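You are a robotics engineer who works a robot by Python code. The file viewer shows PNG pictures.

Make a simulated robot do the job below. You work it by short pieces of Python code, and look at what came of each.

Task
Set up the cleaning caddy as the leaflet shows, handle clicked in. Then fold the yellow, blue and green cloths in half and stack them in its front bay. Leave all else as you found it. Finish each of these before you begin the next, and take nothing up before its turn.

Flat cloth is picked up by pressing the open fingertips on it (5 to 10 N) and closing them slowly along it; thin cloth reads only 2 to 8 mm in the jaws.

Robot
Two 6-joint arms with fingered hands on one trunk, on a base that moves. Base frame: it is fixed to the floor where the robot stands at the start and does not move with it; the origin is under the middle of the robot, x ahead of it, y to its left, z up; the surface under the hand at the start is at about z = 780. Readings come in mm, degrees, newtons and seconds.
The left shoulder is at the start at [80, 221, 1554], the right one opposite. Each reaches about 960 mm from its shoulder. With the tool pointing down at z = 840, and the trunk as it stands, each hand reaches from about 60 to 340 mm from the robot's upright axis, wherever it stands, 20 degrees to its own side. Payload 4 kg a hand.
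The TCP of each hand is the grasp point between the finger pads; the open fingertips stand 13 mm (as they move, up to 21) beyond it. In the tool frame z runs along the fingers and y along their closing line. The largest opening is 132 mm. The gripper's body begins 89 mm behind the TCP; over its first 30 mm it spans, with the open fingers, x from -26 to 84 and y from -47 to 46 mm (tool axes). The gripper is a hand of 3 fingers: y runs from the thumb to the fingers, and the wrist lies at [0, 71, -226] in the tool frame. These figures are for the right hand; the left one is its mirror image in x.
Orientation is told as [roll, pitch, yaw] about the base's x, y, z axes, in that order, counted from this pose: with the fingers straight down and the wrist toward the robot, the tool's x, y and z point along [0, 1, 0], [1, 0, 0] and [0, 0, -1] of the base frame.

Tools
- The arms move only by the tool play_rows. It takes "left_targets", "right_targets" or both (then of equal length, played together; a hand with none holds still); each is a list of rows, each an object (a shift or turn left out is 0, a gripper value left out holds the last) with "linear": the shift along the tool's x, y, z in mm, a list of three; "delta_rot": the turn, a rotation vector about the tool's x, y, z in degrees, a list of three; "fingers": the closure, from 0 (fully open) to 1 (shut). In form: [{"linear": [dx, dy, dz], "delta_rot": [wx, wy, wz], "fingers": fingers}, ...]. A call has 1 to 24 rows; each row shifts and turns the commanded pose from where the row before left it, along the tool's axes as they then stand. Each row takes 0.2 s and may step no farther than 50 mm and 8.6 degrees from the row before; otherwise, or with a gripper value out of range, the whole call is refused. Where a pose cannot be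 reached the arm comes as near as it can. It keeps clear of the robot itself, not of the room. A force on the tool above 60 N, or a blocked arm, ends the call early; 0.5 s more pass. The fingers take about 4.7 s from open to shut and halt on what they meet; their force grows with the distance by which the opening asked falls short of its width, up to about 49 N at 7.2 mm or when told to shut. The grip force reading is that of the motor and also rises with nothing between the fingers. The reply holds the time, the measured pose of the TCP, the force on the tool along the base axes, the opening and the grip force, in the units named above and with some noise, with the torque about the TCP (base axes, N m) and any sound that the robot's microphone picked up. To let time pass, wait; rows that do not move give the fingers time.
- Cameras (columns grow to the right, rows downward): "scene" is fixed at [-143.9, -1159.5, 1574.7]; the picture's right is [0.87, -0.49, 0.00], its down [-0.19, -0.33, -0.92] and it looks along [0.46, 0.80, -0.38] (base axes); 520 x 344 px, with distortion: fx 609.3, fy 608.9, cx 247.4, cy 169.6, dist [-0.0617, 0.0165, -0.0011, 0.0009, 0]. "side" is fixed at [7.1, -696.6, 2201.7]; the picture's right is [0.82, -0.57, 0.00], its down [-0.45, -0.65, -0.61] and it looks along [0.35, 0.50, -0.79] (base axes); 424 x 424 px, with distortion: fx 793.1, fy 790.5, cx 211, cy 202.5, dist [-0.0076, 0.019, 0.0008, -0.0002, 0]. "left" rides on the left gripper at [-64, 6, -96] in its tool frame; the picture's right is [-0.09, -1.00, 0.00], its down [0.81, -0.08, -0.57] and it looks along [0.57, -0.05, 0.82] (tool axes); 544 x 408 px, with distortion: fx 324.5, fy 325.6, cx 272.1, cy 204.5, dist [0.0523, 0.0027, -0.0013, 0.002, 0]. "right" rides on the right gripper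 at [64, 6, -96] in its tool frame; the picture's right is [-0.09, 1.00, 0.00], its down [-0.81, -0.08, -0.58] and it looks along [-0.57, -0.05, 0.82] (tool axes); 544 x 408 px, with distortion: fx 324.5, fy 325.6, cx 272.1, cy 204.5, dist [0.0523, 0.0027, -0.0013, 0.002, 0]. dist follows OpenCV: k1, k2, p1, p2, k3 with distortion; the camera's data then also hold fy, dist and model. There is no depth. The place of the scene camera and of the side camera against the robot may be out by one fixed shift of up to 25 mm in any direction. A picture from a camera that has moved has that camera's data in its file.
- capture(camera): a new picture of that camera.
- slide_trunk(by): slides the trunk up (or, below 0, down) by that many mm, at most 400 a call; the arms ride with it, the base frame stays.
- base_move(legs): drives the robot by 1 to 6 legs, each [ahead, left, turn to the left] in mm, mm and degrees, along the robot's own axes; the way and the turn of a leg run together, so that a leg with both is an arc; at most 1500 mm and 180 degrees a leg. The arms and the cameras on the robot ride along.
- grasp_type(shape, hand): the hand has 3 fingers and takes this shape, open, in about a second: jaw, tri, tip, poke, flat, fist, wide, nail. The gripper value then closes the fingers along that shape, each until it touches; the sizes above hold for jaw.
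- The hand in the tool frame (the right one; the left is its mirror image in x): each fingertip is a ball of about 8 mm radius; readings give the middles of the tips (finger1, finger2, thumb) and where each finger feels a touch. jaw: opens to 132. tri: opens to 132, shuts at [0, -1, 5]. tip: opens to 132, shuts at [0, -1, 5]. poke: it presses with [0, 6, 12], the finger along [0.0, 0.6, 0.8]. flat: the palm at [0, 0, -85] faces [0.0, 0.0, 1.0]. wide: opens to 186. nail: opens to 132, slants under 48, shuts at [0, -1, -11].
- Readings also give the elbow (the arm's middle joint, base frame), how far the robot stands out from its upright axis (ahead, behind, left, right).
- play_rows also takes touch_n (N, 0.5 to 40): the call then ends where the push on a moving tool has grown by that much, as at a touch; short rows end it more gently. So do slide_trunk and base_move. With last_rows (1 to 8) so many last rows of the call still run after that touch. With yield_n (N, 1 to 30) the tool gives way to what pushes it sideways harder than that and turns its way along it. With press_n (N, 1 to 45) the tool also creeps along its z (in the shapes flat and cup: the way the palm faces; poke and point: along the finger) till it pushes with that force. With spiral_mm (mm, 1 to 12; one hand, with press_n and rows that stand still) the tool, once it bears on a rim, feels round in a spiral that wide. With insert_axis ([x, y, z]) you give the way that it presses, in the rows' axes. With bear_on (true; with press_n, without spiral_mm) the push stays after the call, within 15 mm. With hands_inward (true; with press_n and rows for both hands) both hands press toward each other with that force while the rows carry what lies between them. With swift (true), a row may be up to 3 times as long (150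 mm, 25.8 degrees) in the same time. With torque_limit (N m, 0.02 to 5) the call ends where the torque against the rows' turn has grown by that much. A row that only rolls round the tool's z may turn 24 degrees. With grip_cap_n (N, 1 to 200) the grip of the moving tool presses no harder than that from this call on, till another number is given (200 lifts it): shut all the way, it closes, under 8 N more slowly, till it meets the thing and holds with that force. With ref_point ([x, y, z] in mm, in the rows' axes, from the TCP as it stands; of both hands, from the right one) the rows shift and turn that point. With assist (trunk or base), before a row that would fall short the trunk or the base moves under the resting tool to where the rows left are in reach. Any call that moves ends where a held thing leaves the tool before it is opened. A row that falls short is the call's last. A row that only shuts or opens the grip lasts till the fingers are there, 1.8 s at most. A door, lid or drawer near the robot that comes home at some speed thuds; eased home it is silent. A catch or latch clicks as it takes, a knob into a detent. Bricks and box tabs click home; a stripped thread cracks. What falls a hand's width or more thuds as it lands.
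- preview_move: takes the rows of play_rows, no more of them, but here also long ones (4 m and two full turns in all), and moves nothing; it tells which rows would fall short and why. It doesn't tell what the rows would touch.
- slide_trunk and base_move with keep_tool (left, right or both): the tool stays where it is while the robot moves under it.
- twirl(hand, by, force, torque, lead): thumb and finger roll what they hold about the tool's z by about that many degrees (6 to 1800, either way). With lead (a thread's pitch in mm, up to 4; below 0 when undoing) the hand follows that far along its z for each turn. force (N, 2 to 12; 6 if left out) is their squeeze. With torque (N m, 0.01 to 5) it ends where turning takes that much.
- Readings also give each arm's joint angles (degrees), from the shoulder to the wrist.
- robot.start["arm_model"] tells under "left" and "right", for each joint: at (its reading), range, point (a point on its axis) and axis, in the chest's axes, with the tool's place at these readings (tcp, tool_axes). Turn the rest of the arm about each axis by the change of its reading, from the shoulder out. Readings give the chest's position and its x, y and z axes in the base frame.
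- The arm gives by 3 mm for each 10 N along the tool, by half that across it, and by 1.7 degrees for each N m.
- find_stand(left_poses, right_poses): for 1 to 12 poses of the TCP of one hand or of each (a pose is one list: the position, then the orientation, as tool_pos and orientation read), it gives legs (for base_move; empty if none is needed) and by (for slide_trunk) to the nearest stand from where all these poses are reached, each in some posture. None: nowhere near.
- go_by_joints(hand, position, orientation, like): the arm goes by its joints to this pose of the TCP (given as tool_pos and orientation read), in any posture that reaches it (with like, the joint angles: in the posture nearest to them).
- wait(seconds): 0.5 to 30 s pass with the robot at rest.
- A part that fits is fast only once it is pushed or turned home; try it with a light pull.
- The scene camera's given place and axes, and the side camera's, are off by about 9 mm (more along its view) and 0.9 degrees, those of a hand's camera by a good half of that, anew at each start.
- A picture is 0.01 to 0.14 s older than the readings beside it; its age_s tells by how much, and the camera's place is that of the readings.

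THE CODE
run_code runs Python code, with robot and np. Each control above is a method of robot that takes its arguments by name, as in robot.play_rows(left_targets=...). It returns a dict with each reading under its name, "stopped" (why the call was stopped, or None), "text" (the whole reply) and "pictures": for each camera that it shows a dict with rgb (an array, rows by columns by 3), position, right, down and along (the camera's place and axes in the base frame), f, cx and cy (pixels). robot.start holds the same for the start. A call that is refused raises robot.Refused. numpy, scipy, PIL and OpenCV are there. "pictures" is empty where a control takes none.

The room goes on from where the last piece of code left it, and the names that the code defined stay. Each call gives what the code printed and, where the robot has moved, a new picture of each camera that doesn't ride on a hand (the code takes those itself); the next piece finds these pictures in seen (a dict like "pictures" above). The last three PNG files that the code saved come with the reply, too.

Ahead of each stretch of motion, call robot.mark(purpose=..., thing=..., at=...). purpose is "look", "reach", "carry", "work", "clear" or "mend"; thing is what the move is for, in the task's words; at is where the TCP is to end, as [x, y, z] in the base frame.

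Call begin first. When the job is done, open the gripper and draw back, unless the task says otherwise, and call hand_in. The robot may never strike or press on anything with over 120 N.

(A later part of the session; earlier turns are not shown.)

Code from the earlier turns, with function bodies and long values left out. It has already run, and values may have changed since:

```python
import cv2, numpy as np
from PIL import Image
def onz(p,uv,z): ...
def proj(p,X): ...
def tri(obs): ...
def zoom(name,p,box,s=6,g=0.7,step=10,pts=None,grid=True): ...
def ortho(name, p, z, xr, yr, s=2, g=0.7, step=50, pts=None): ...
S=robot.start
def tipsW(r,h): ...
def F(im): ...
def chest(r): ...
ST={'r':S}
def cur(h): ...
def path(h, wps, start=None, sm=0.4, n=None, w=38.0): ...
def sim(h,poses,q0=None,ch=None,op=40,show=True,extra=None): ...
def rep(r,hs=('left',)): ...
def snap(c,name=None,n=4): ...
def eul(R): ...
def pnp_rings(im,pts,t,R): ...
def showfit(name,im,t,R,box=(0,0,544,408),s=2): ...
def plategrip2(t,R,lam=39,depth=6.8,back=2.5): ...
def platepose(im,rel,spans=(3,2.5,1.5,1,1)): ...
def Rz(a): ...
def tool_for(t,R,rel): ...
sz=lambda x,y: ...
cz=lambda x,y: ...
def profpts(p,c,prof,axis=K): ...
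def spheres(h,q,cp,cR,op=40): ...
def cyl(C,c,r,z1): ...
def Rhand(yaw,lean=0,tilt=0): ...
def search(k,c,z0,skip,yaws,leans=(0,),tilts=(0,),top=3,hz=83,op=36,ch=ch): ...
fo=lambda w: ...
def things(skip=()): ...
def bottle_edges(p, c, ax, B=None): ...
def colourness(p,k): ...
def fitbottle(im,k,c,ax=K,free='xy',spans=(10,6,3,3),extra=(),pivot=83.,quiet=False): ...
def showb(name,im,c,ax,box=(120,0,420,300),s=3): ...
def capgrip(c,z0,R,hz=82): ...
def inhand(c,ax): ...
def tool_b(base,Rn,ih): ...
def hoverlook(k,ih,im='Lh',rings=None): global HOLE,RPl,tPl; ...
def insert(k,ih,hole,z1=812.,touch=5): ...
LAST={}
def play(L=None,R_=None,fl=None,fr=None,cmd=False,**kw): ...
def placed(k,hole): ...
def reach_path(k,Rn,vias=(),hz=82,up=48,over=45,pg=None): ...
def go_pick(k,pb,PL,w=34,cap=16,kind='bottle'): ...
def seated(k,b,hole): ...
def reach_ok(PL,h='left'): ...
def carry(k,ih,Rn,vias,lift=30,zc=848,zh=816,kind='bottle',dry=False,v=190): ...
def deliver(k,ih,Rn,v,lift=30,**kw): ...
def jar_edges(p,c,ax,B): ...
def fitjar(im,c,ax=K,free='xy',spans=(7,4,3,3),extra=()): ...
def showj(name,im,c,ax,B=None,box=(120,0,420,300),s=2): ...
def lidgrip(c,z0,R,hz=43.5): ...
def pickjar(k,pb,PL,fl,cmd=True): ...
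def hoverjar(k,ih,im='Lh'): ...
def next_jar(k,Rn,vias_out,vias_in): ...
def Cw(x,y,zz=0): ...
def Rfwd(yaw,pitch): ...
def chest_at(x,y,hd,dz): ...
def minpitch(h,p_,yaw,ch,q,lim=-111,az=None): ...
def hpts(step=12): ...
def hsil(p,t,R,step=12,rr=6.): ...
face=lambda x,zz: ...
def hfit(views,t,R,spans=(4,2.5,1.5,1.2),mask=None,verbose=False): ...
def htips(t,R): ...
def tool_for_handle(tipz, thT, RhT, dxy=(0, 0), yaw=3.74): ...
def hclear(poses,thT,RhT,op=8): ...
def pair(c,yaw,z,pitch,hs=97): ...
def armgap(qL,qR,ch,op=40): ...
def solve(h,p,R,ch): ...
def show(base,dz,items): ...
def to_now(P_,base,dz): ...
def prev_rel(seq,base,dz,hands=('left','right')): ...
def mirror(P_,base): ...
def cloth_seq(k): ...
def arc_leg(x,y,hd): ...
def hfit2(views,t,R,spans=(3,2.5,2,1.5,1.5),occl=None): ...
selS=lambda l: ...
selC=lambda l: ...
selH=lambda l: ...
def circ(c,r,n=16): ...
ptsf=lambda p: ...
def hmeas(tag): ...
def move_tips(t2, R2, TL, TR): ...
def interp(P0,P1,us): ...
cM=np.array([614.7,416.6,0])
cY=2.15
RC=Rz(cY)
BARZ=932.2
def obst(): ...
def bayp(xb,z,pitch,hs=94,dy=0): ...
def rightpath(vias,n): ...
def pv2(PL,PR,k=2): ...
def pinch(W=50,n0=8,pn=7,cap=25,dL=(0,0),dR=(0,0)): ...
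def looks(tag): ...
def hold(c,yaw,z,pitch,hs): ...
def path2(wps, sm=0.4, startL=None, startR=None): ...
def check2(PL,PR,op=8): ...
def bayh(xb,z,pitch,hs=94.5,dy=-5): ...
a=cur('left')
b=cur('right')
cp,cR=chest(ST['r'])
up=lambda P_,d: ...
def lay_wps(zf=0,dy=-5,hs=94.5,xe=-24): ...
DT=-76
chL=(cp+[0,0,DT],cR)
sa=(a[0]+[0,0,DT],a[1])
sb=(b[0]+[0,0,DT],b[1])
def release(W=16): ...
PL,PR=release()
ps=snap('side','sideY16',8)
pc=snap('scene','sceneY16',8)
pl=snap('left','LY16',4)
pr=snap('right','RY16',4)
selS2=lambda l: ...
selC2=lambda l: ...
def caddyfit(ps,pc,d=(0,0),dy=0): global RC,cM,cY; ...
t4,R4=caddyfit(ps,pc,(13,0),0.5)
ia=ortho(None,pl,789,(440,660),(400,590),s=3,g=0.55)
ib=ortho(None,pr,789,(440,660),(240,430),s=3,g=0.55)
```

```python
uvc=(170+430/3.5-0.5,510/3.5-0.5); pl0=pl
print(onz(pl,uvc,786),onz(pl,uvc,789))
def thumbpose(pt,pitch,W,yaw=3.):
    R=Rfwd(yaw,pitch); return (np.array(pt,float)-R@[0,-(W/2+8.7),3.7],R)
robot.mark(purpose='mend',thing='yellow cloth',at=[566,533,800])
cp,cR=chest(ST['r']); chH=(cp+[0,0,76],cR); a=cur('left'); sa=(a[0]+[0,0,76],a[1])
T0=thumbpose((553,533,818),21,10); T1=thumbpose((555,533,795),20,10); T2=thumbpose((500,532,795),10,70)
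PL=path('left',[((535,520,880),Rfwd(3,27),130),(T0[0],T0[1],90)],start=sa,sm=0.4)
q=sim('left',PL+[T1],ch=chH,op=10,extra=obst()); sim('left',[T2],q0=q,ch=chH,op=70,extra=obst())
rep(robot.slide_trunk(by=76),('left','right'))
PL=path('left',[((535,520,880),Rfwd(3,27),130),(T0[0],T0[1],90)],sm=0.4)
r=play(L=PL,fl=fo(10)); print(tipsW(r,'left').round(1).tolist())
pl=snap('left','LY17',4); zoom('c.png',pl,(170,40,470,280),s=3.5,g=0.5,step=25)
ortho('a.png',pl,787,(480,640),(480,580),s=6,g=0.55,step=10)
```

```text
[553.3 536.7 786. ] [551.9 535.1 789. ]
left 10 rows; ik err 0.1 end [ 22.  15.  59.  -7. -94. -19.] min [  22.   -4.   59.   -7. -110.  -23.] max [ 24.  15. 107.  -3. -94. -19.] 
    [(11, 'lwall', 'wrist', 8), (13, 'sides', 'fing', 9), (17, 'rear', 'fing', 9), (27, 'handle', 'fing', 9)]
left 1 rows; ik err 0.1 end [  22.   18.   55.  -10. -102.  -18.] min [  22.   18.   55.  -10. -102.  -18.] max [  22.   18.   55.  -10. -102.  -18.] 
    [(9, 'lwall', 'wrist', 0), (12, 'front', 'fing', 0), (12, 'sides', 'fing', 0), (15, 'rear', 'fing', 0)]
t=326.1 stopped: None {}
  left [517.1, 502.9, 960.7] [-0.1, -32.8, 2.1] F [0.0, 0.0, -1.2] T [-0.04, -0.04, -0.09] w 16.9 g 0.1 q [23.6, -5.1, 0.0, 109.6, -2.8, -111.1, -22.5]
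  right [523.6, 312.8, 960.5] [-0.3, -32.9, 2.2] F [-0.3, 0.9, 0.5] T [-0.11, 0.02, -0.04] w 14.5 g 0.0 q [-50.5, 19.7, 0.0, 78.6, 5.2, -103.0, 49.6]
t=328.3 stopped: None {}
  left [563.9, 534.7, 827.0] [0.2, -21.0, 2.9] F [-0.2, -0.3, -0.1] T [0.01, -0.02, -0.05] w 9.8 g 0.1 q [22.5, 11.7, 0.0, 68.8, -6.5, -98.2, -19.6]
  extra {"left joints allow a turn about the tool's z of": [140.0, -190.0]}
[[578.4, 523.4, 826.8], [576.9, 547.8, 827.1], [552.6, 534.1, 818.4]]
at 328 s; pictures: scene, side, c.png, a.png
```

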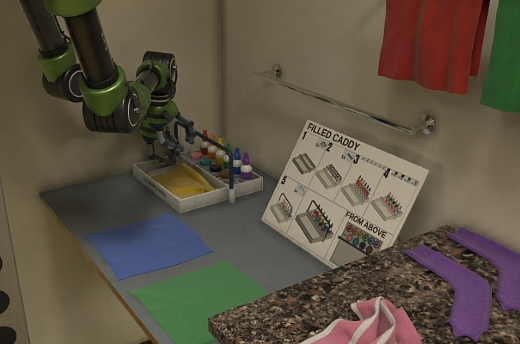

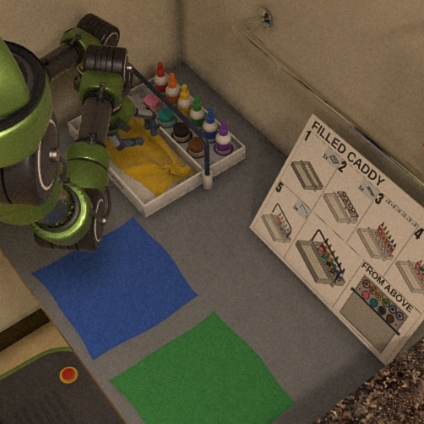

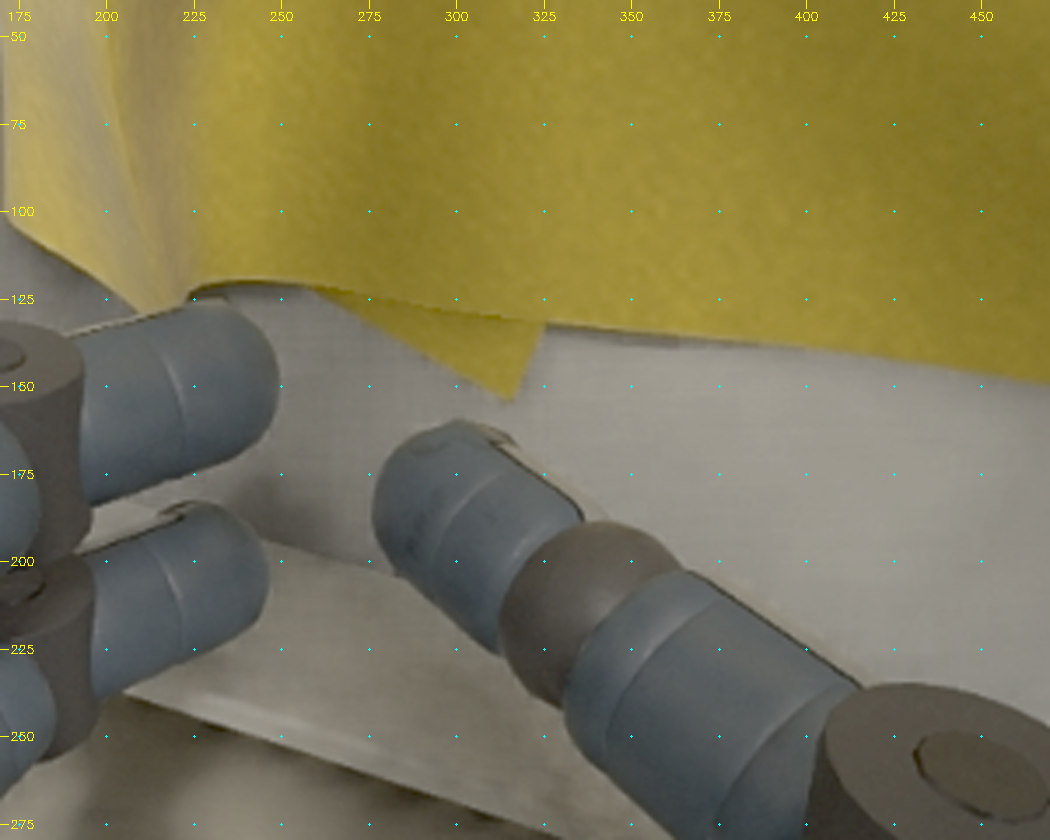

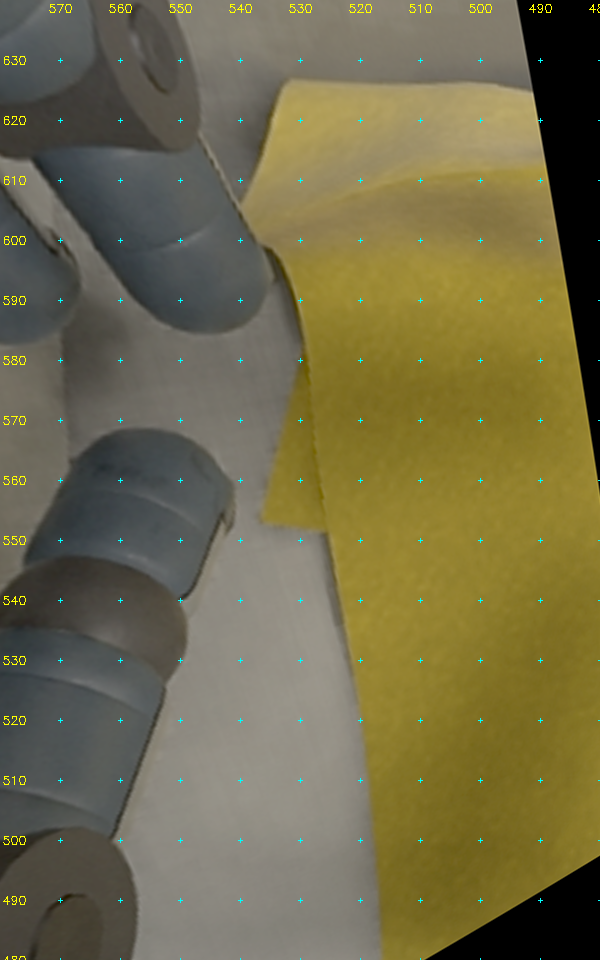

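```python
print(tri([(pl0,uvc),(pl,(316,154))]))
T1=thumbpose((556.5,533.5,798),20,10)
r=play(L=path('left',[(T1[0],T1[1],45)],sm=0.25)); print(tipsW(r,'left').round(1).tolist())
tp=tipsW(r,'left')[2]; dxy=np.array([556.5,533.5])-tp[:2]
a=cur('left'); off=a[0]-T1[0]
Ws=[10]*4+list(np.linspace(10,62,11)[1:])+[62]; xs=[556.5]*4+list(np.linspace(556.5,495,11)[1:])+[495]; pt=[20]*4+list(np.linspace(20,12,11)[1:])+[12]
PL=[thumbpose((x,533.5,797),p_,w) for x,p_,w in zip(xs,pt,Ws)]
r=play(L=PL,fl=[fo(10)]*4+[fo(62)]*11,press_n=3.5); print(tipsW(r,'left').round(1).tolist())
pl=snap('left','LY18',4); zoom('c.png',pl,(0,0,544,408),s=2,g=0.5,grid=False)
ortho('a.png',pl,787,(450,640),(460,580),s=5,g=0.55,step=25)
pc=snap('scene','sceneY18',4); zoom('b.png',pc,(120,110,270,225),s=7,g=0.7,grid=False)
```

```text
(array([553. , 536.6, 786.5]), [0.21, 0.32])
t=329.7 stopped: None {}
  left [568.5, 534.1, 806.2] [0.0, -20.2, 2.9] F [-0.3, -0.3, 0.4] T [0.03, -0.01, -0.05] w 9.8 g 0.0 q [22.2, 14.4, 0.0, 61.6, -6.5, -94.5, -18.8]
  extra {"left joints allow a turn about the tool's z of": [140.0, -190.0]}
[[583.0, 522.8, 805.9], [581.6, 547.2, 806.0], [557.0, 533.5, 797.7]]
t=333.3 stopped: None {}
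  left [535.5, 535.6, 808.2] [0.2, -11.5, 2.9] F [2.2, -0.4, 9.0] T [0.06, 0.38, -0.03] w 62.7 g 0.0 q [22.4, 15.0, 0.0, 60.7, -9.6, -102.5, -19.3]
  extra {"left joints allow a turn about the tool's z of": [140.0, -190.0]}
[[574.7, 525.4, 811.1], [572.7, 548.6, 811.0], [496.4, 534.0, 796.7]]
at 333 s; pictures: scene, side, c.png, a.png, b.png
```

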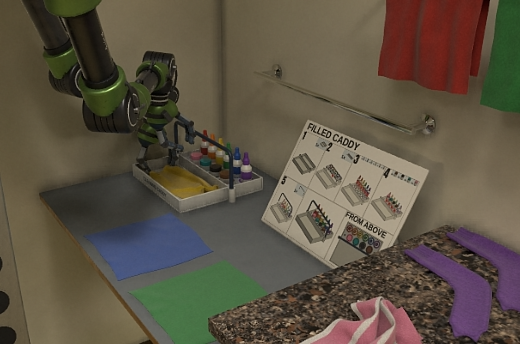

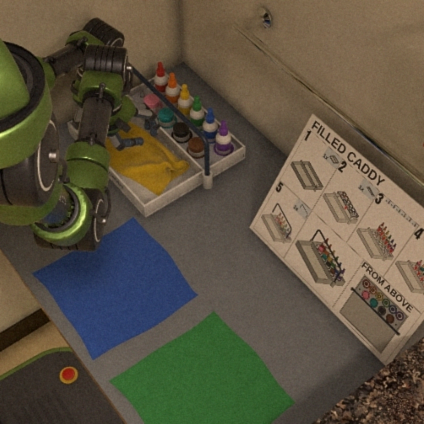

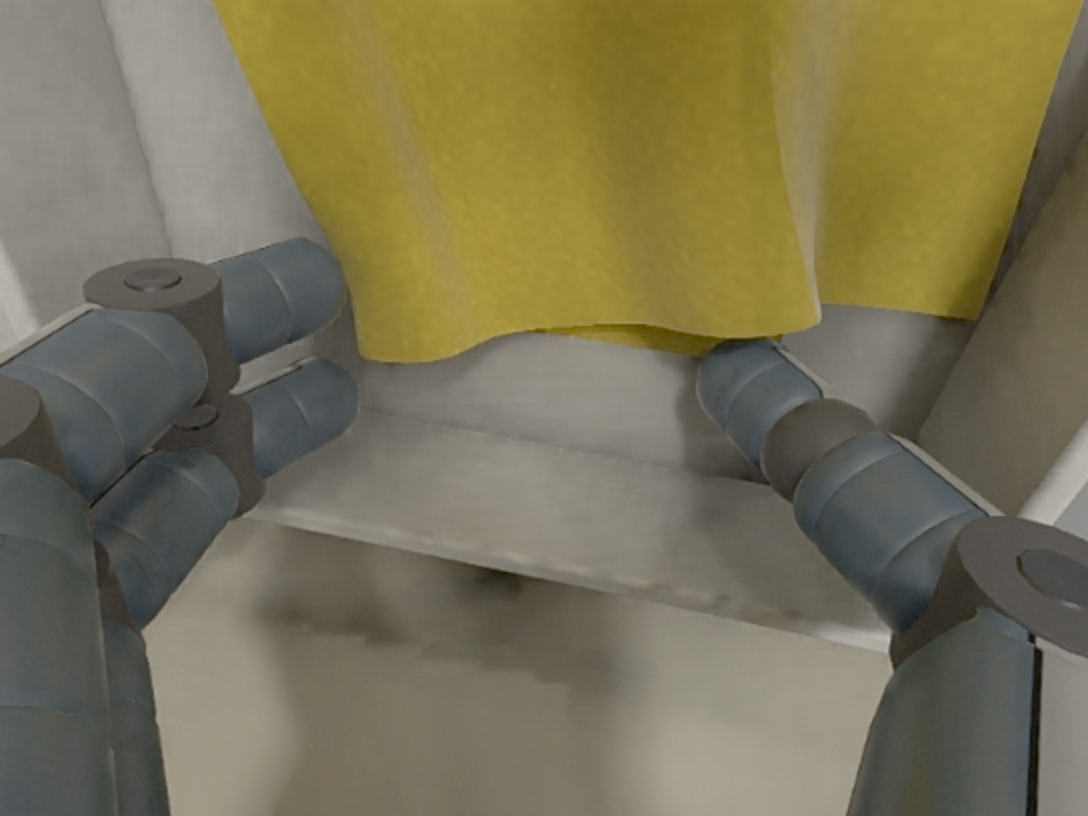

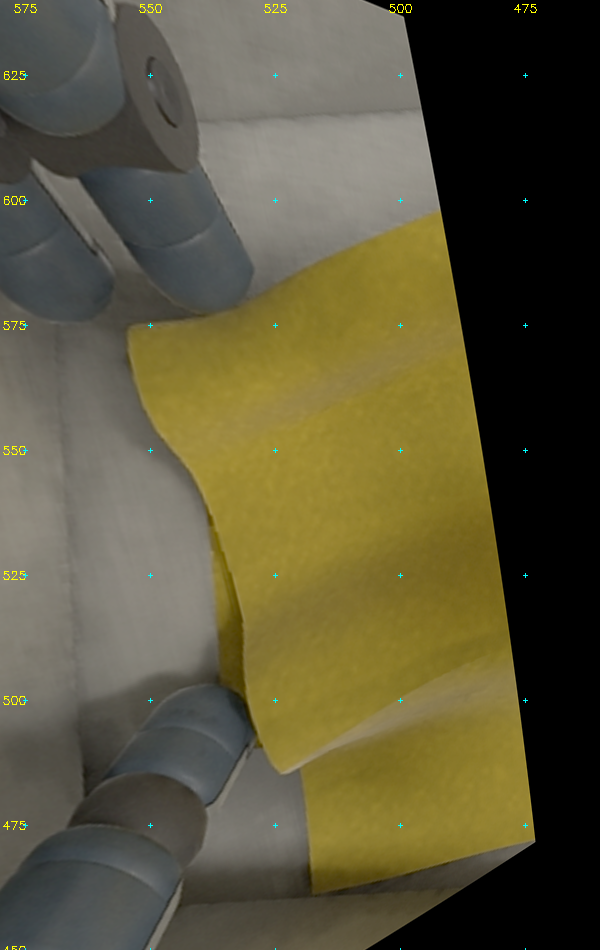

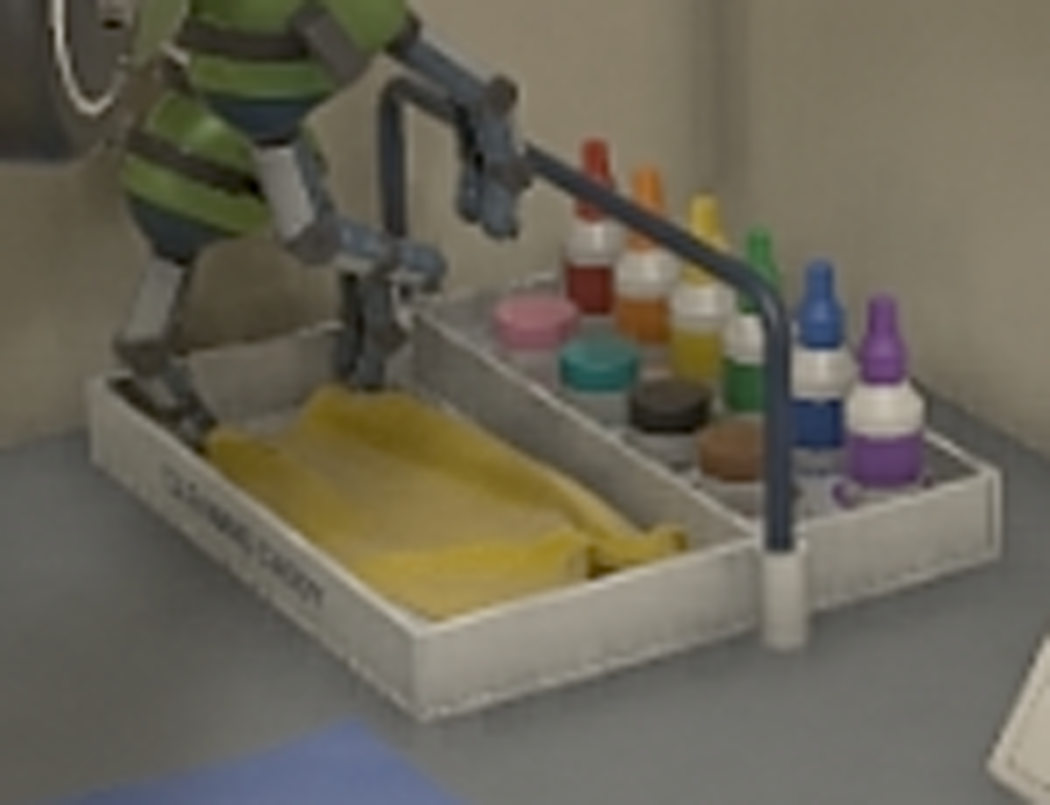

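```python
ps=snap('side','sideY18',12); pc=snap('scene','sceneY18',12); pr=snap('right','RY18',4)
ia=ortho(None,ps,790,(440,650),(240,590),s=3,g=0.6); Image.fromarray(ia).save('a.png')
ortho('b.png',pr,790,(440,650),(240,480),s=4,g=0.55)
zoom('c.png',pc,(140,155,230,205),s=12,g=0.6,step=10)
```

```text
at 333 s; pictures: a.png, b.png, c.png
```

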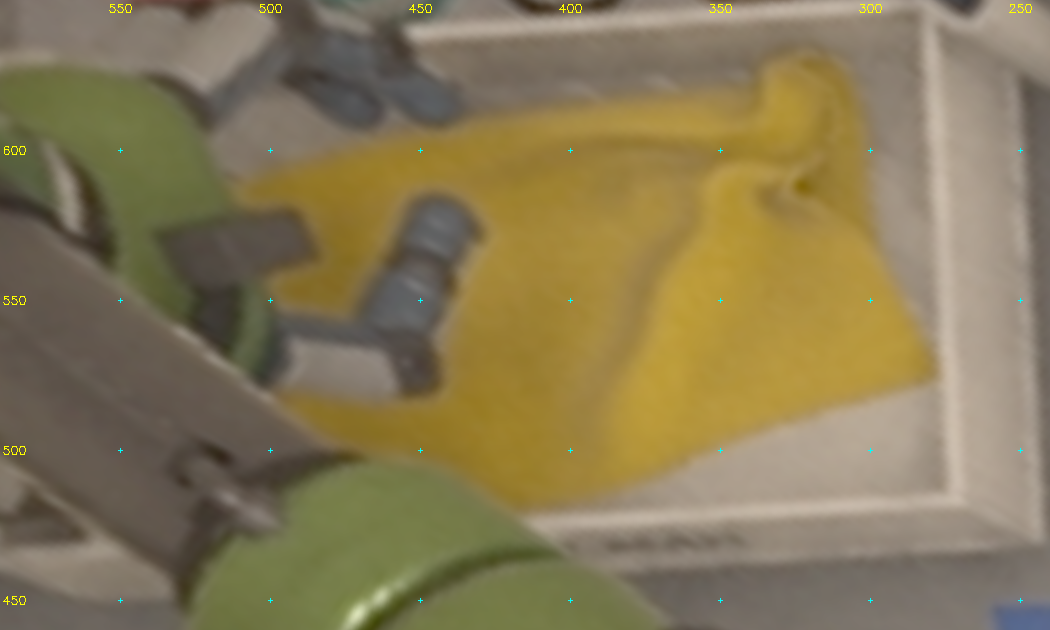

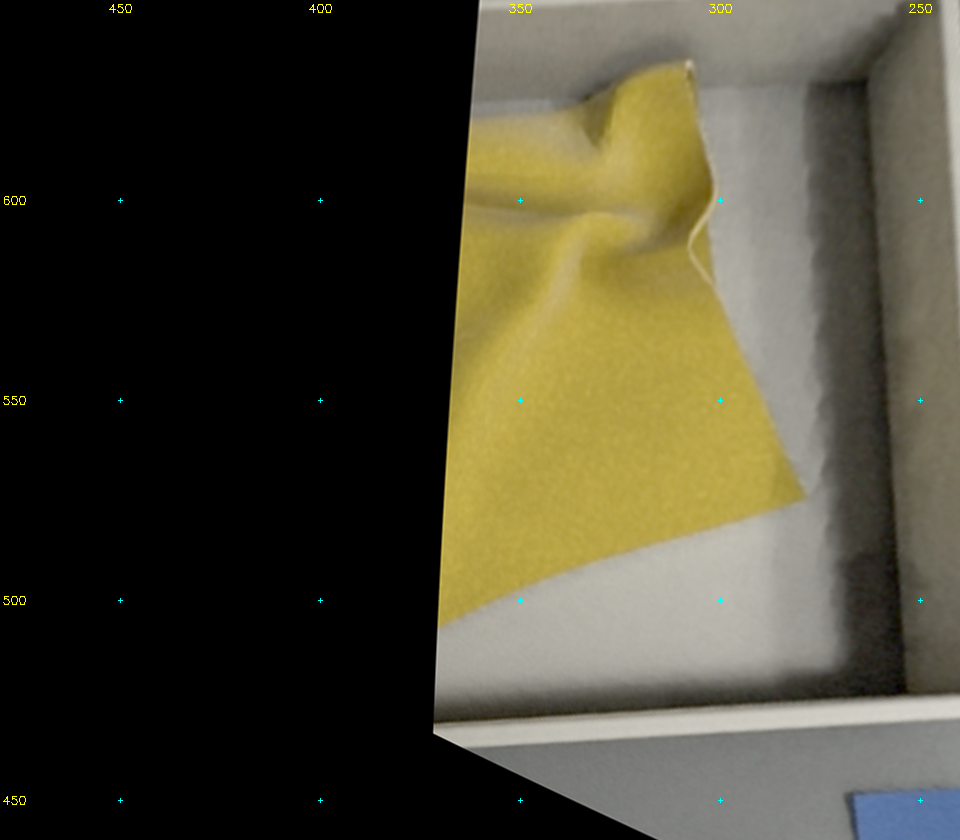

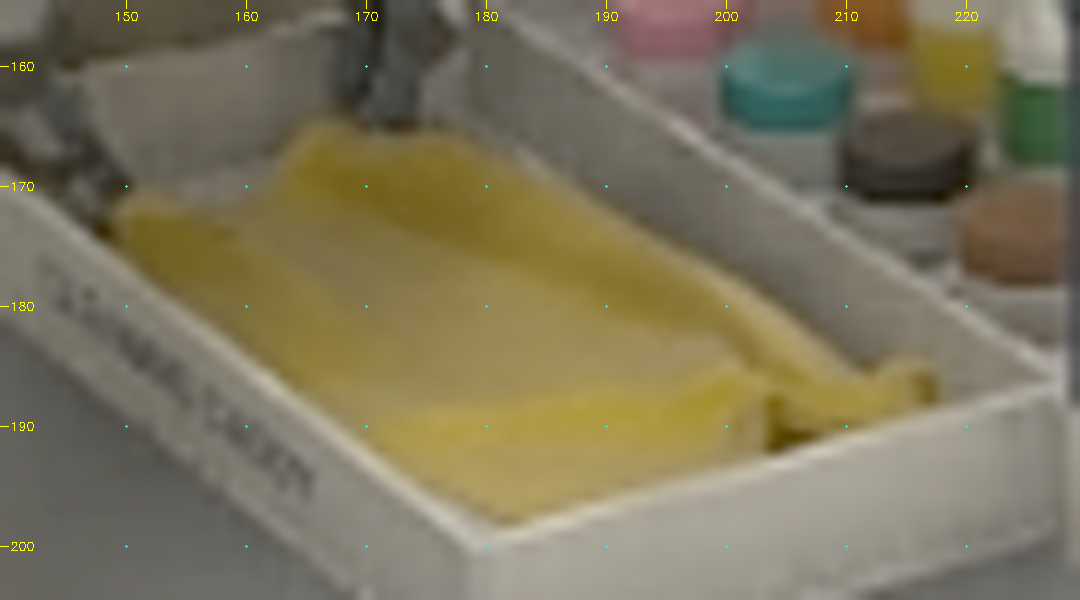

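```python
tp=tipsW(ST['r'],'left')[2]; x0=496.
S1=[thumbpose((x0,533,797.3),p_,w) for p_,w in zip([12,12,12,11,9,7,5],[58,52,46,40,35,32,32])]
Ws=[32,32]+list(np.linspace(32,78,9)[1:])+[78]; pts=[4.5,4.5]+list(np.linspace(4.5,3,9)[1:])+[3]
S2=[thumbpose((x0,533,796.5),p_,w) for p_,w in zip(pts,Ws)]
q=sim('left',S1,op=32,extra=obst()); sim('left',S2[-2:],q0=q,op=78,extra=obst()); sim('left',S2[:2],q0=q,op=32,extra=obst())
print(LAST['left'][0],cur('left')[0]); reach_ok(S1+S2)
```

```text
left 7 rows; ik err 0.3 end [  22.   19.   53.  -11. -105.  -19.] min [  22.   14.   53.  -11. -105.  -20.] max [  23.   19.   62.   -9. -102.  -19.] 
    [(0, 'front', 'fing', 4), (8, 'lwall', 'wrist', 0), (10, 'sides', 'fing', 0), (39, 'rear', 'fing', 0)]
left 2 rows; ik err 0.1 end [  21.   26.   41.  -11. -103.  -17.] min [  21.   26.   41.  -11. -103.  -17.] max [  21.   26.   41.  -11. -103.  -17.] 
    [(7, 'lwall', 'wrist', 0), (10, 'rear', 'fing', 0), (10, 'sides', 'fing', 0), (17, 'front', 'fing', 0)]
left 2 rows; ik err 0.0 end [  22.   19.   52.  -11. -105.  -19.] min [  22.   19.   52.  -11. -105.  -19.] max [  22.   19.   52.  -11. -105.  -19.] 
    [(1, 'front', 'fing', 0), (8, 'lwall', 'wrist', 0), (10, 'sides', 'fing', 0), (43, 'rear', 'fing', 0)]
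[533.  535.5 808.9] [535.5 535.6 808.2]
preview: every row is in reach
at 333 s; pictures: scene, side
```

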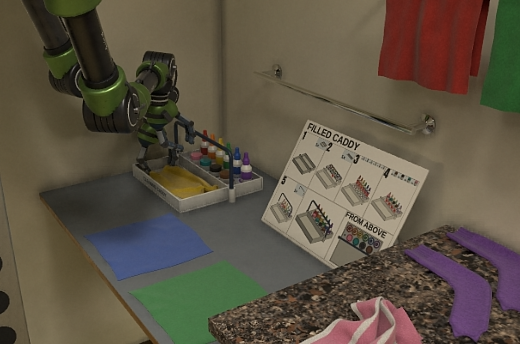

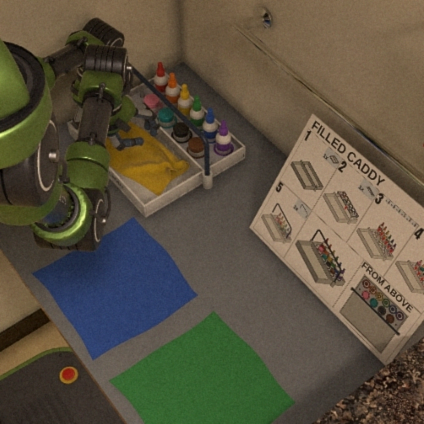

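```python
a=cur('left'); T_now=thumbpose(tp,11.5,62.7); off=a[0]-T_now[0]; print(off)
S1=[thumbpose((496.5,533.5,tp[2]+1.5),p_,w) for p_,w in zip([12,12,11.5,10,7.5,5,4.2],[58,52,46,42,42,42,42])]
S1=[(p_+off,R_) for p_,R_ in S1]
r=play(L=S1,fl=fo(42)); print(tipsW(r,'left').round(1).tolist(),r['left_fingertips'])
pl=snap('left','LY19',2); zoom('c.png',pl,(0,0,544,408),s=2,g=0.5,grid=False)
ortho('a.png',pl,790,(450,640),(460,580),s=5,g=0.55,step=25)
```

```text
[ 0.6 -0.4 -0.1]
t=335.4 stopped: None {}
  left [524.4, 534.3, 800.8] [0.1, -4.4, 3.2] F [0.3, -0.1, 0.8] T [0.02, 0.01, 0.0] w 19.6 g 1.9 q [21.6, 19.3, 0.0, 52.4, -11.2, -105.4, -18.1]
  extra {"left joints allow a turn about the tool's z of": [150.0, -190.0]}
[[542.2, 522.3, 798.5], [542.0, 547.7, 796.8], [510.4, 533.2, 796.8]] [[-13.0, 16.9, 3.6], [12.4, 18.0, 5.4], [-0.3, -14.3, 2.9]]
at 335 s; pictures: scene, side, c.png, a.png
```

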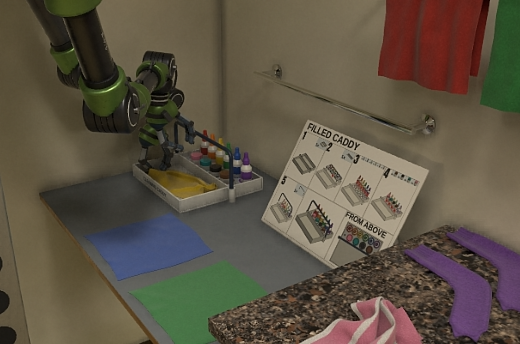

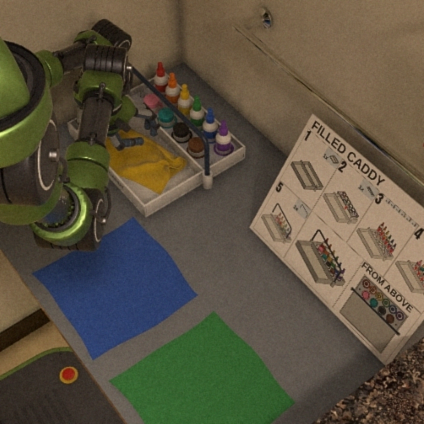

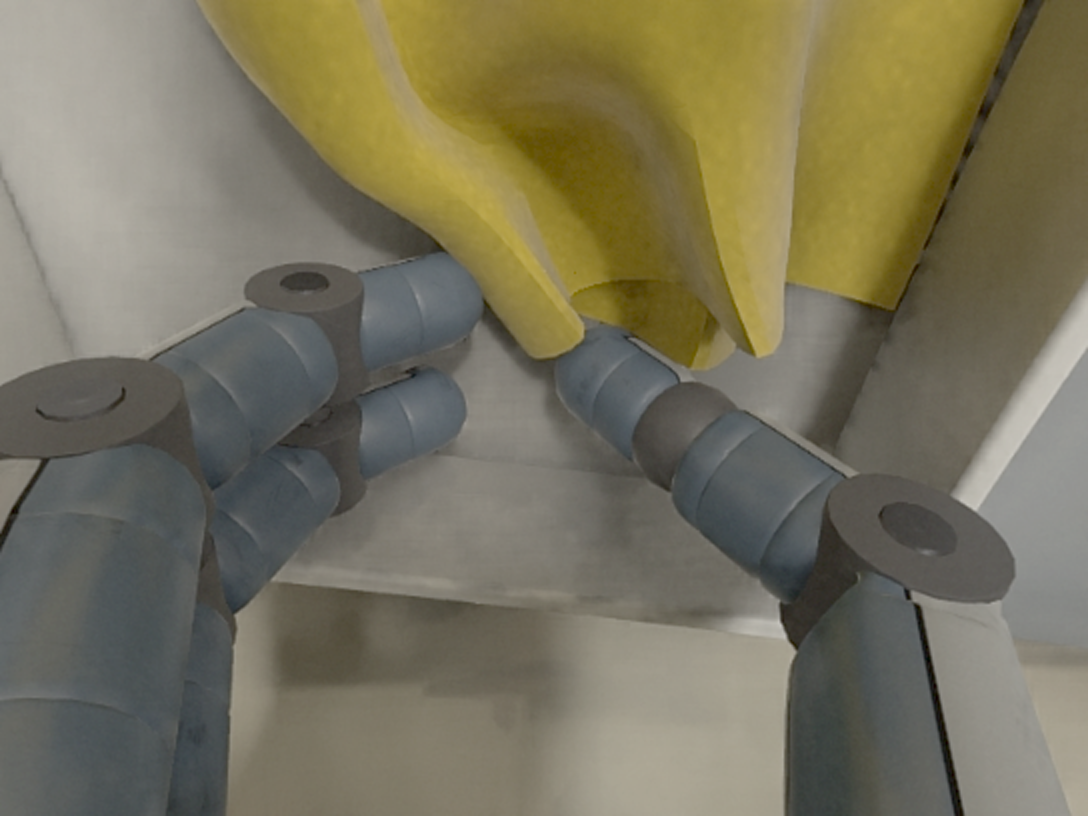

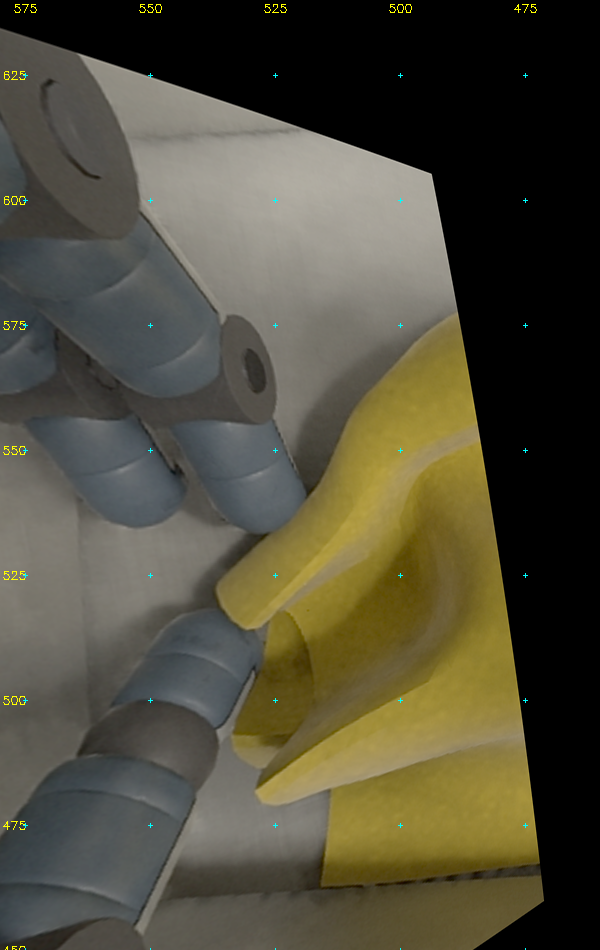

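```python
pc=snap('scene','sceneY19',12); ps=snap('side','sideY19',8); pl=snap('left','LY19',4)
zoom('a.png',pc,(135,145,215,200),s=13,g=0.6,step=5)
zoom('b.png',ps,(70,100,170,190),s=10,g=0.6,step=10)
for nm,uv in(('crest end',(275,174)),('crest mid',(215,95)),('wrinkle end',(381,176)),('corner',(350,182))):
    print(nm,[(z,onz(pl,uv,z)[:2].round(0).tolist(),proj(pc,onz(pl,uv,z)).round(1).tolist()) for z in(790,798,806,814)])
print(robot.preview_move(left_targets=[{}])['text'])
```

```text
crest end [(790, [520.0, 534.0], [156.2, 172.1]), (798, [520.0, 530.0], [156.7, 170.3]), (806, [520.0, 525.0], [157.1, 168.5]), (814, [520.0, 520.0], [157.6, 166.6])]
crest mid [(790, [544.0, 509.0], [166.2, 173.3]), (798, [542.0, 506.0], [166.0, 171.4]), (806, [541.0, 503.0], [165.7, 169.5]), (814, [539.0, 501.0], [165.5, 167.5])]
wrinkle end [(790, [481.0, 528.0], [145.7, 175.2]), (798, [484.0, 524.0], [146.9, 173.2]), (806, [487.0, 520.0], [148.2, 171.1]), (814, [491.0, 515.0], [149.4, 169.0])]
corner [(790, [491.0, 532.0], [148.2, 174.1]), (798, [494.0, 528.0], [149.2, 172.1]), (806, [496.0, 523.0], [150.3, 170.1]), (814, [499.0, 519.0], [151.3, 168.2])]
every row is in reach
left fingertips at the last pose, as now bent (base frame): [[541.0, 523.0, 798.0], [542.0, 547.0, 797.0], [510.0, 533.0, 797.0]]
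at 335 s; pictures: scene, side, a.png, b.png
```

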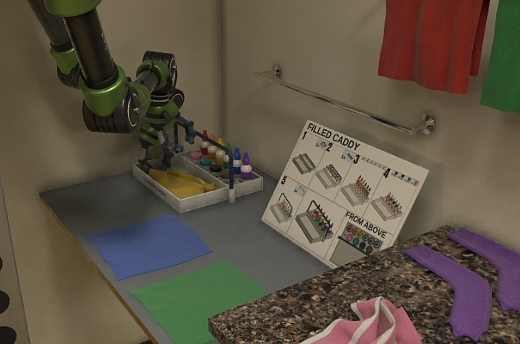

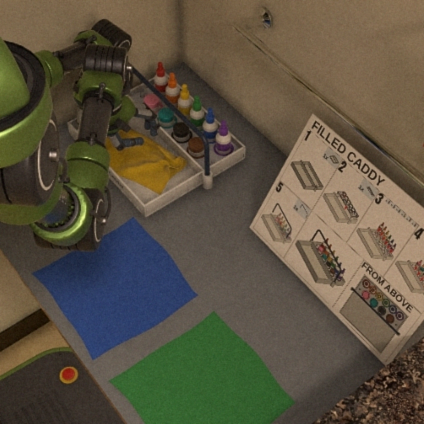

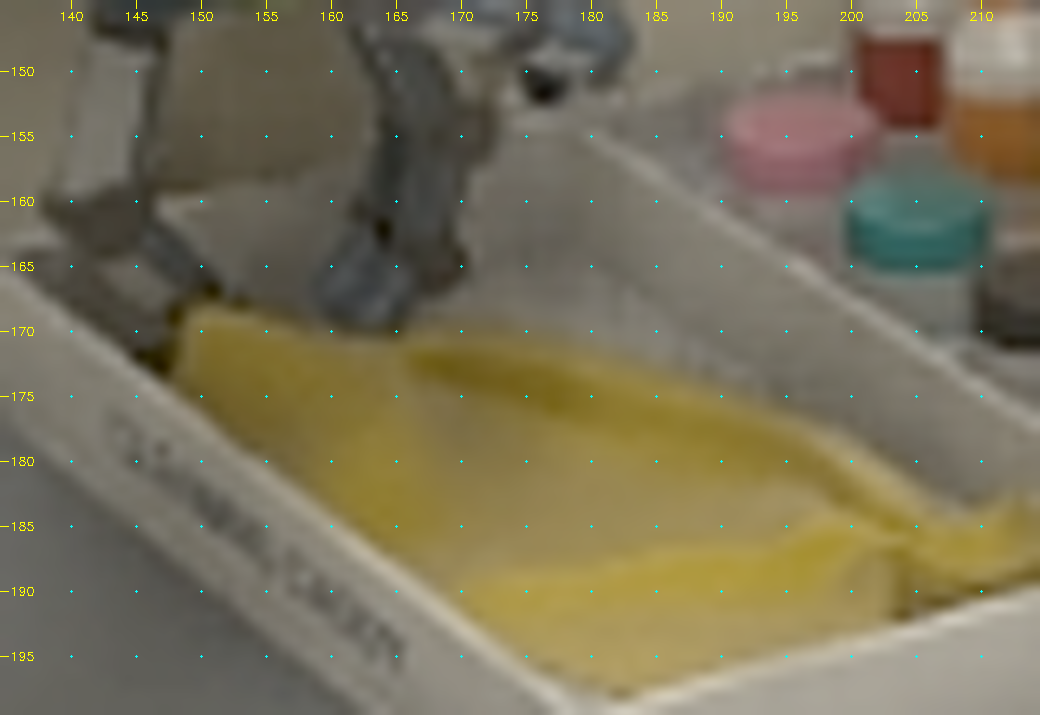

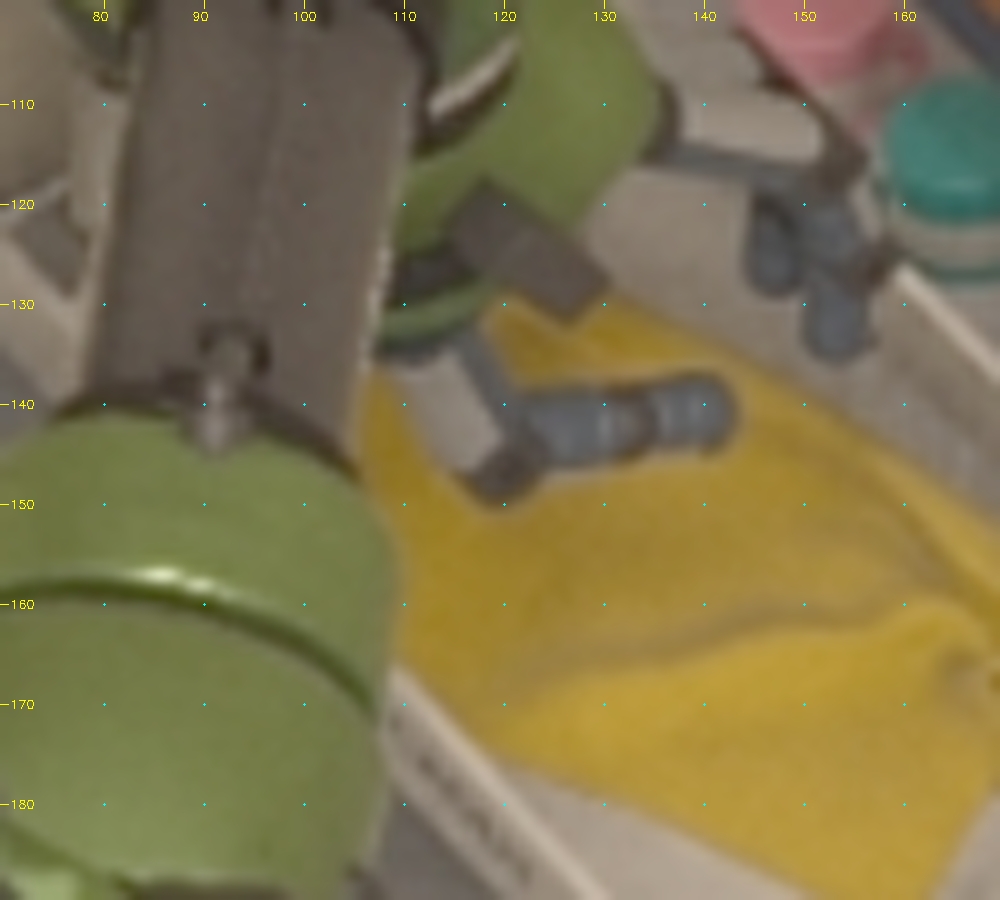

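```python
S=None if False else S
Q1=[thumbpose(pt_,3.2,w) for pt_,w in(((509,533,800),24),((507.5,530,801),29),((507,524,801),34),((508,519,800),34),((509,517,799.5),34))]
sim('left',Q1,op=34,extra=obst())
r=play(L=Q1,fl=fo(34)); print(tipsW(r,'left').round(1).tolist(),r['left_fingertips'])
pl=snap('left','LY20',2); zoom('c.png',pl,(0,0,544,408),s=2,g=0.5,grid=False)
```

```text
left 5 rows; ik err 0.1 end [  19.   22.   48.  -10. -106.  -16.] min [  19.   22.   48.  -11. -106.  -18.] max [  21.   22.   49.  -10. -105.  -16.] 
    [(8, 'lwall', 'wrist', 0), (11, 'front', 'fing', 0), (11, 'sides', 'fing', 0), (29, 'rear', 'fing', 4)]
t=337.0 stopped: None {}
  left [534.5, 518.0, 804.5] [-0.4, -3.4, 3.3] F [-0.2, -0.1, 0.0] T [0.01, -0.02, -0.02] w 34.5 g 0.0 q [19.4, 20.8, 0.0, 50.6, -9.8, -106.6, -16.2]
  extra {"left joints allow a turn about the tool's z of": [50.0, -190.0]}
[[560.6, 506.9, 801.1], [559.0, 531.0, 801.7], [508.8, 515.4, 799.3]] [[-12.6, 25.2, 5.0], [11.6, 25.0, 4.2], [-1.1, -26.1, 3.7]]
at 337 s; pictures: scene, side, c.png
```

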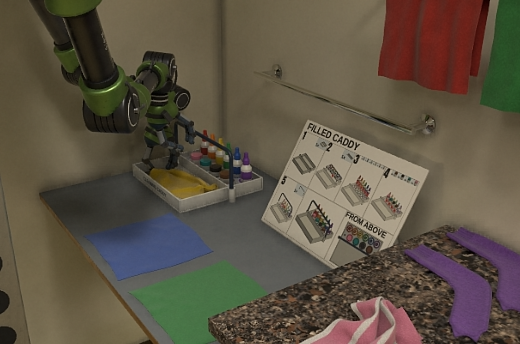

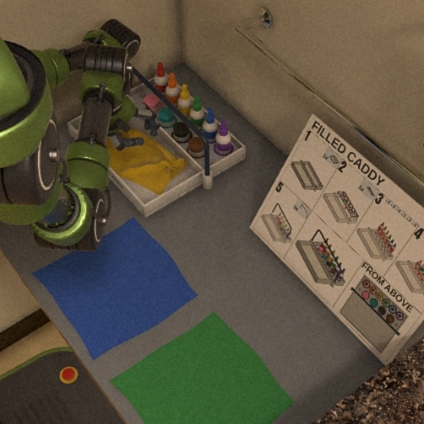

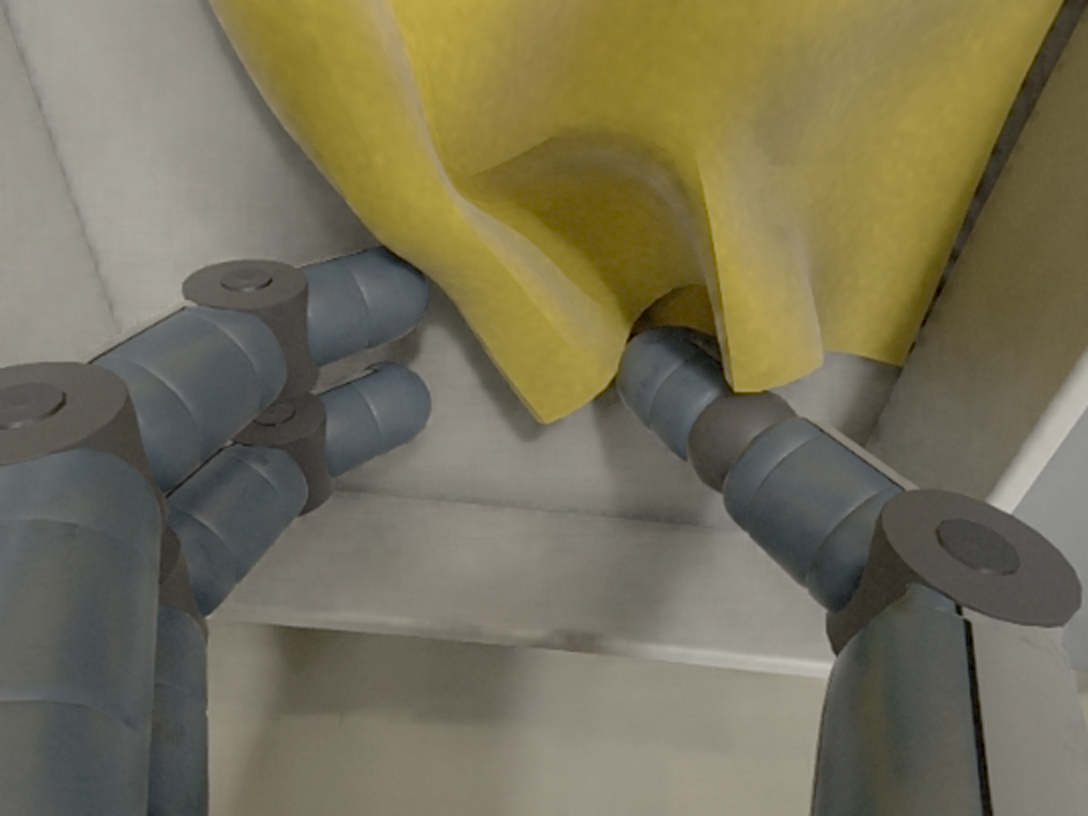

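```python
a=cur('left')
PL=[(a[0]+[d,0.1*d,-0.5],a[1]) for d in(3,6,9,12,15,18,21,24)]
r=play(L=PL,fl=1.0,grip_cap_n=15); print(tipsW(r,'left').round(1).tolist(),r['left_fingertips'])
pl=snap('left','LY21',2); zoom('c.png',pl,(0,0,544,408),s=2,g=0.5,grid=False)
```

```text
t=339.2 stopped: None {}
  left [558.8, 520.3, 803.7] [-0.4, -3.4, 3.3] F [-0.8, 0.1, 0.5] T [-0.06, -0.16, 0.0] w 0.0 g 14.6 q [18.7, 26.6, 0.0, 41.1, -9.2, -103.1, -15.0]
  extra {"left joints allow a turn about the tool's z of": [50.0, -190.0]}
[[565.1, 508.2, 797.2], [558.6, 532.5, 798.3], [553.5, 519.9, 799.0]] [[-12.4, 5.2, 6.9], [12.2, 0.2, 5.3], [-0.1, -5.6, 4.4]]
at 339 s; pictures: scene, side, c.png
```

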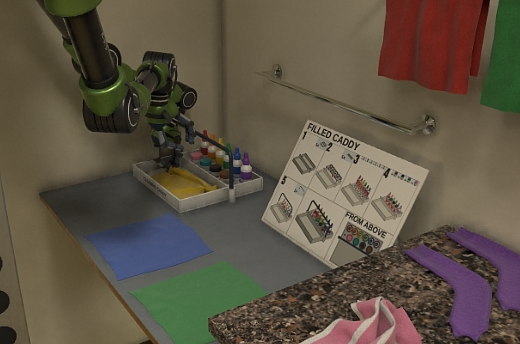

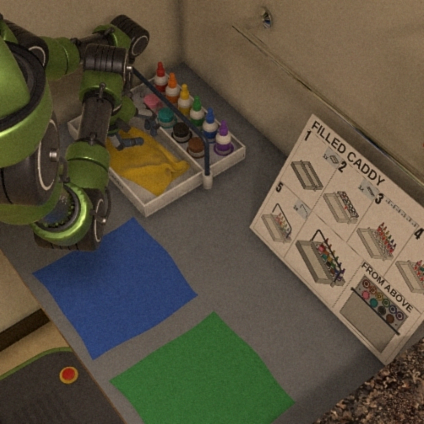

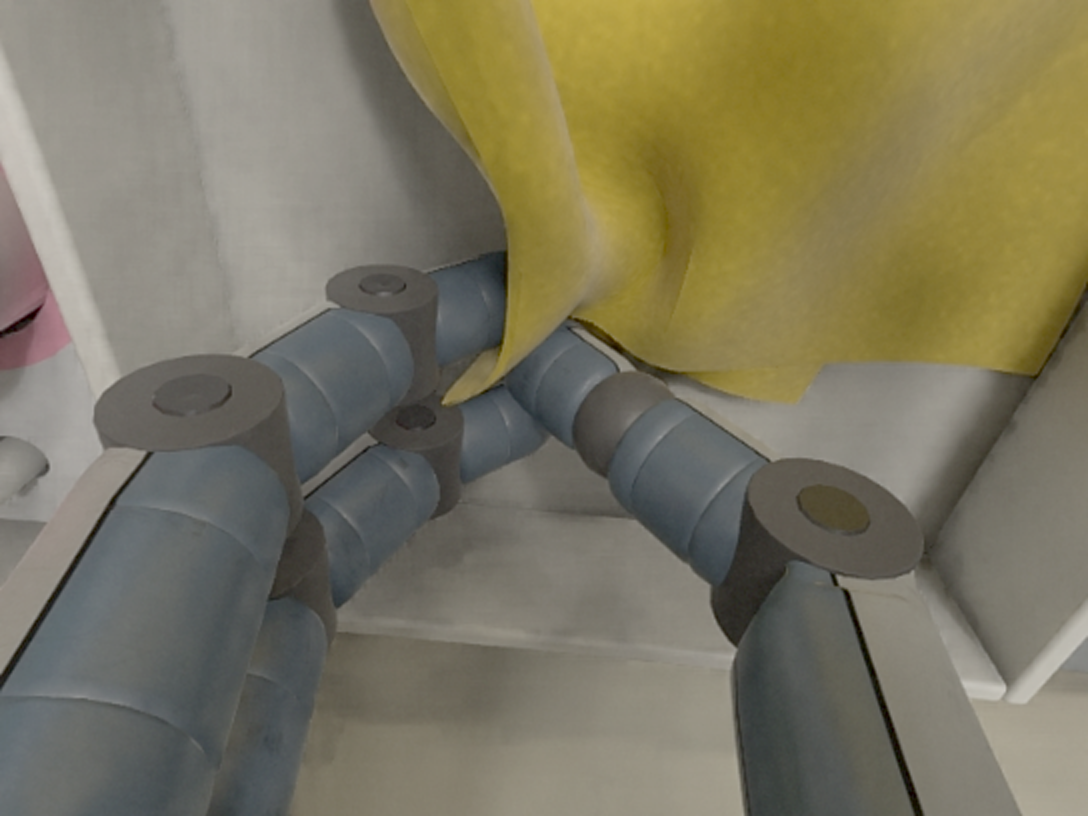

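```python
PL=path('left',[((575,524,807),Rfwd(3.3,13),30),((588,528,807),Rfwd(3.3,20),25)],sm=0.3,w=16)
sim('left',PL,op=0,extra=obst()); sim('left',PL[-1:],op=14,extra=obst())
r=play(L=PL); print(tipsW(r,'left').round(1).tolist(),r['left_fingertips'])
pl=snap('left','LY22',2); zoom('c.png',pl,(0,0,544,408),s=2,g=0.5,grid=False)
ortho('a.png',pl,788,(450,640),(460,580),s=5,g=0.55,step=25)
pc=snap('scene','sceneY22',6); zoom('b.png',pc,(135,145,235,205),s=11,g=0.6,grid=False)
```

```text
left 8 rows; ik err 0.3 end [ 21.  18.  56.  -6. -93. -17.] min [  19.   18.   40.   -9. -102.  -17.] max [ 21.  27.  56.  -6. -93. -15.] 
    [(1, 'rear', 'fing', 7), (17, 'handle', 'palm', 0), (17, 'lwall', 'wrist', 7), (20, 'sides', 'fing', 6)]
left 1 rows; ik err 0.0 end [ 21.  18.  56.  -6. -93. -17.] min [ 21.  18.  56.  -6. -93. -17.] max [ 21.  18.  56.  -6. -93. -17.] 
    [(-2, 'rear', 'fing', 0), (17, 'lwall', 'wrist', 0), (20, 'sides', 'fing', 0), (23, 'handle', 'palm', 0)]
t=341.2 stopped: None {}
  left [587.8, 527.6, 807.5] [0.0, -19.5, 3.3] F [-0.6, -0.4, -0.4] T [0.02, -0.06, -0.06] w 0.0 g 14.6 q [20.4, 17.7, 0.0, 57.0, -6.0, -94.2, -16.7]
  extra {"left joints allow a turn about the tool's z of": [140.0, -190.0]}
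[[595.7, 515.6, 802.7], [589.0, 539.6, 803.8], [584.0, 527.3, 801.5]] [[-12.4, 5.2, 6.9], [11.9, 0.5, 4.1], [-0.1, -5.6, 4.4]]
at 341 s; pictures: scene, side, c.png, a.png, b.png
```

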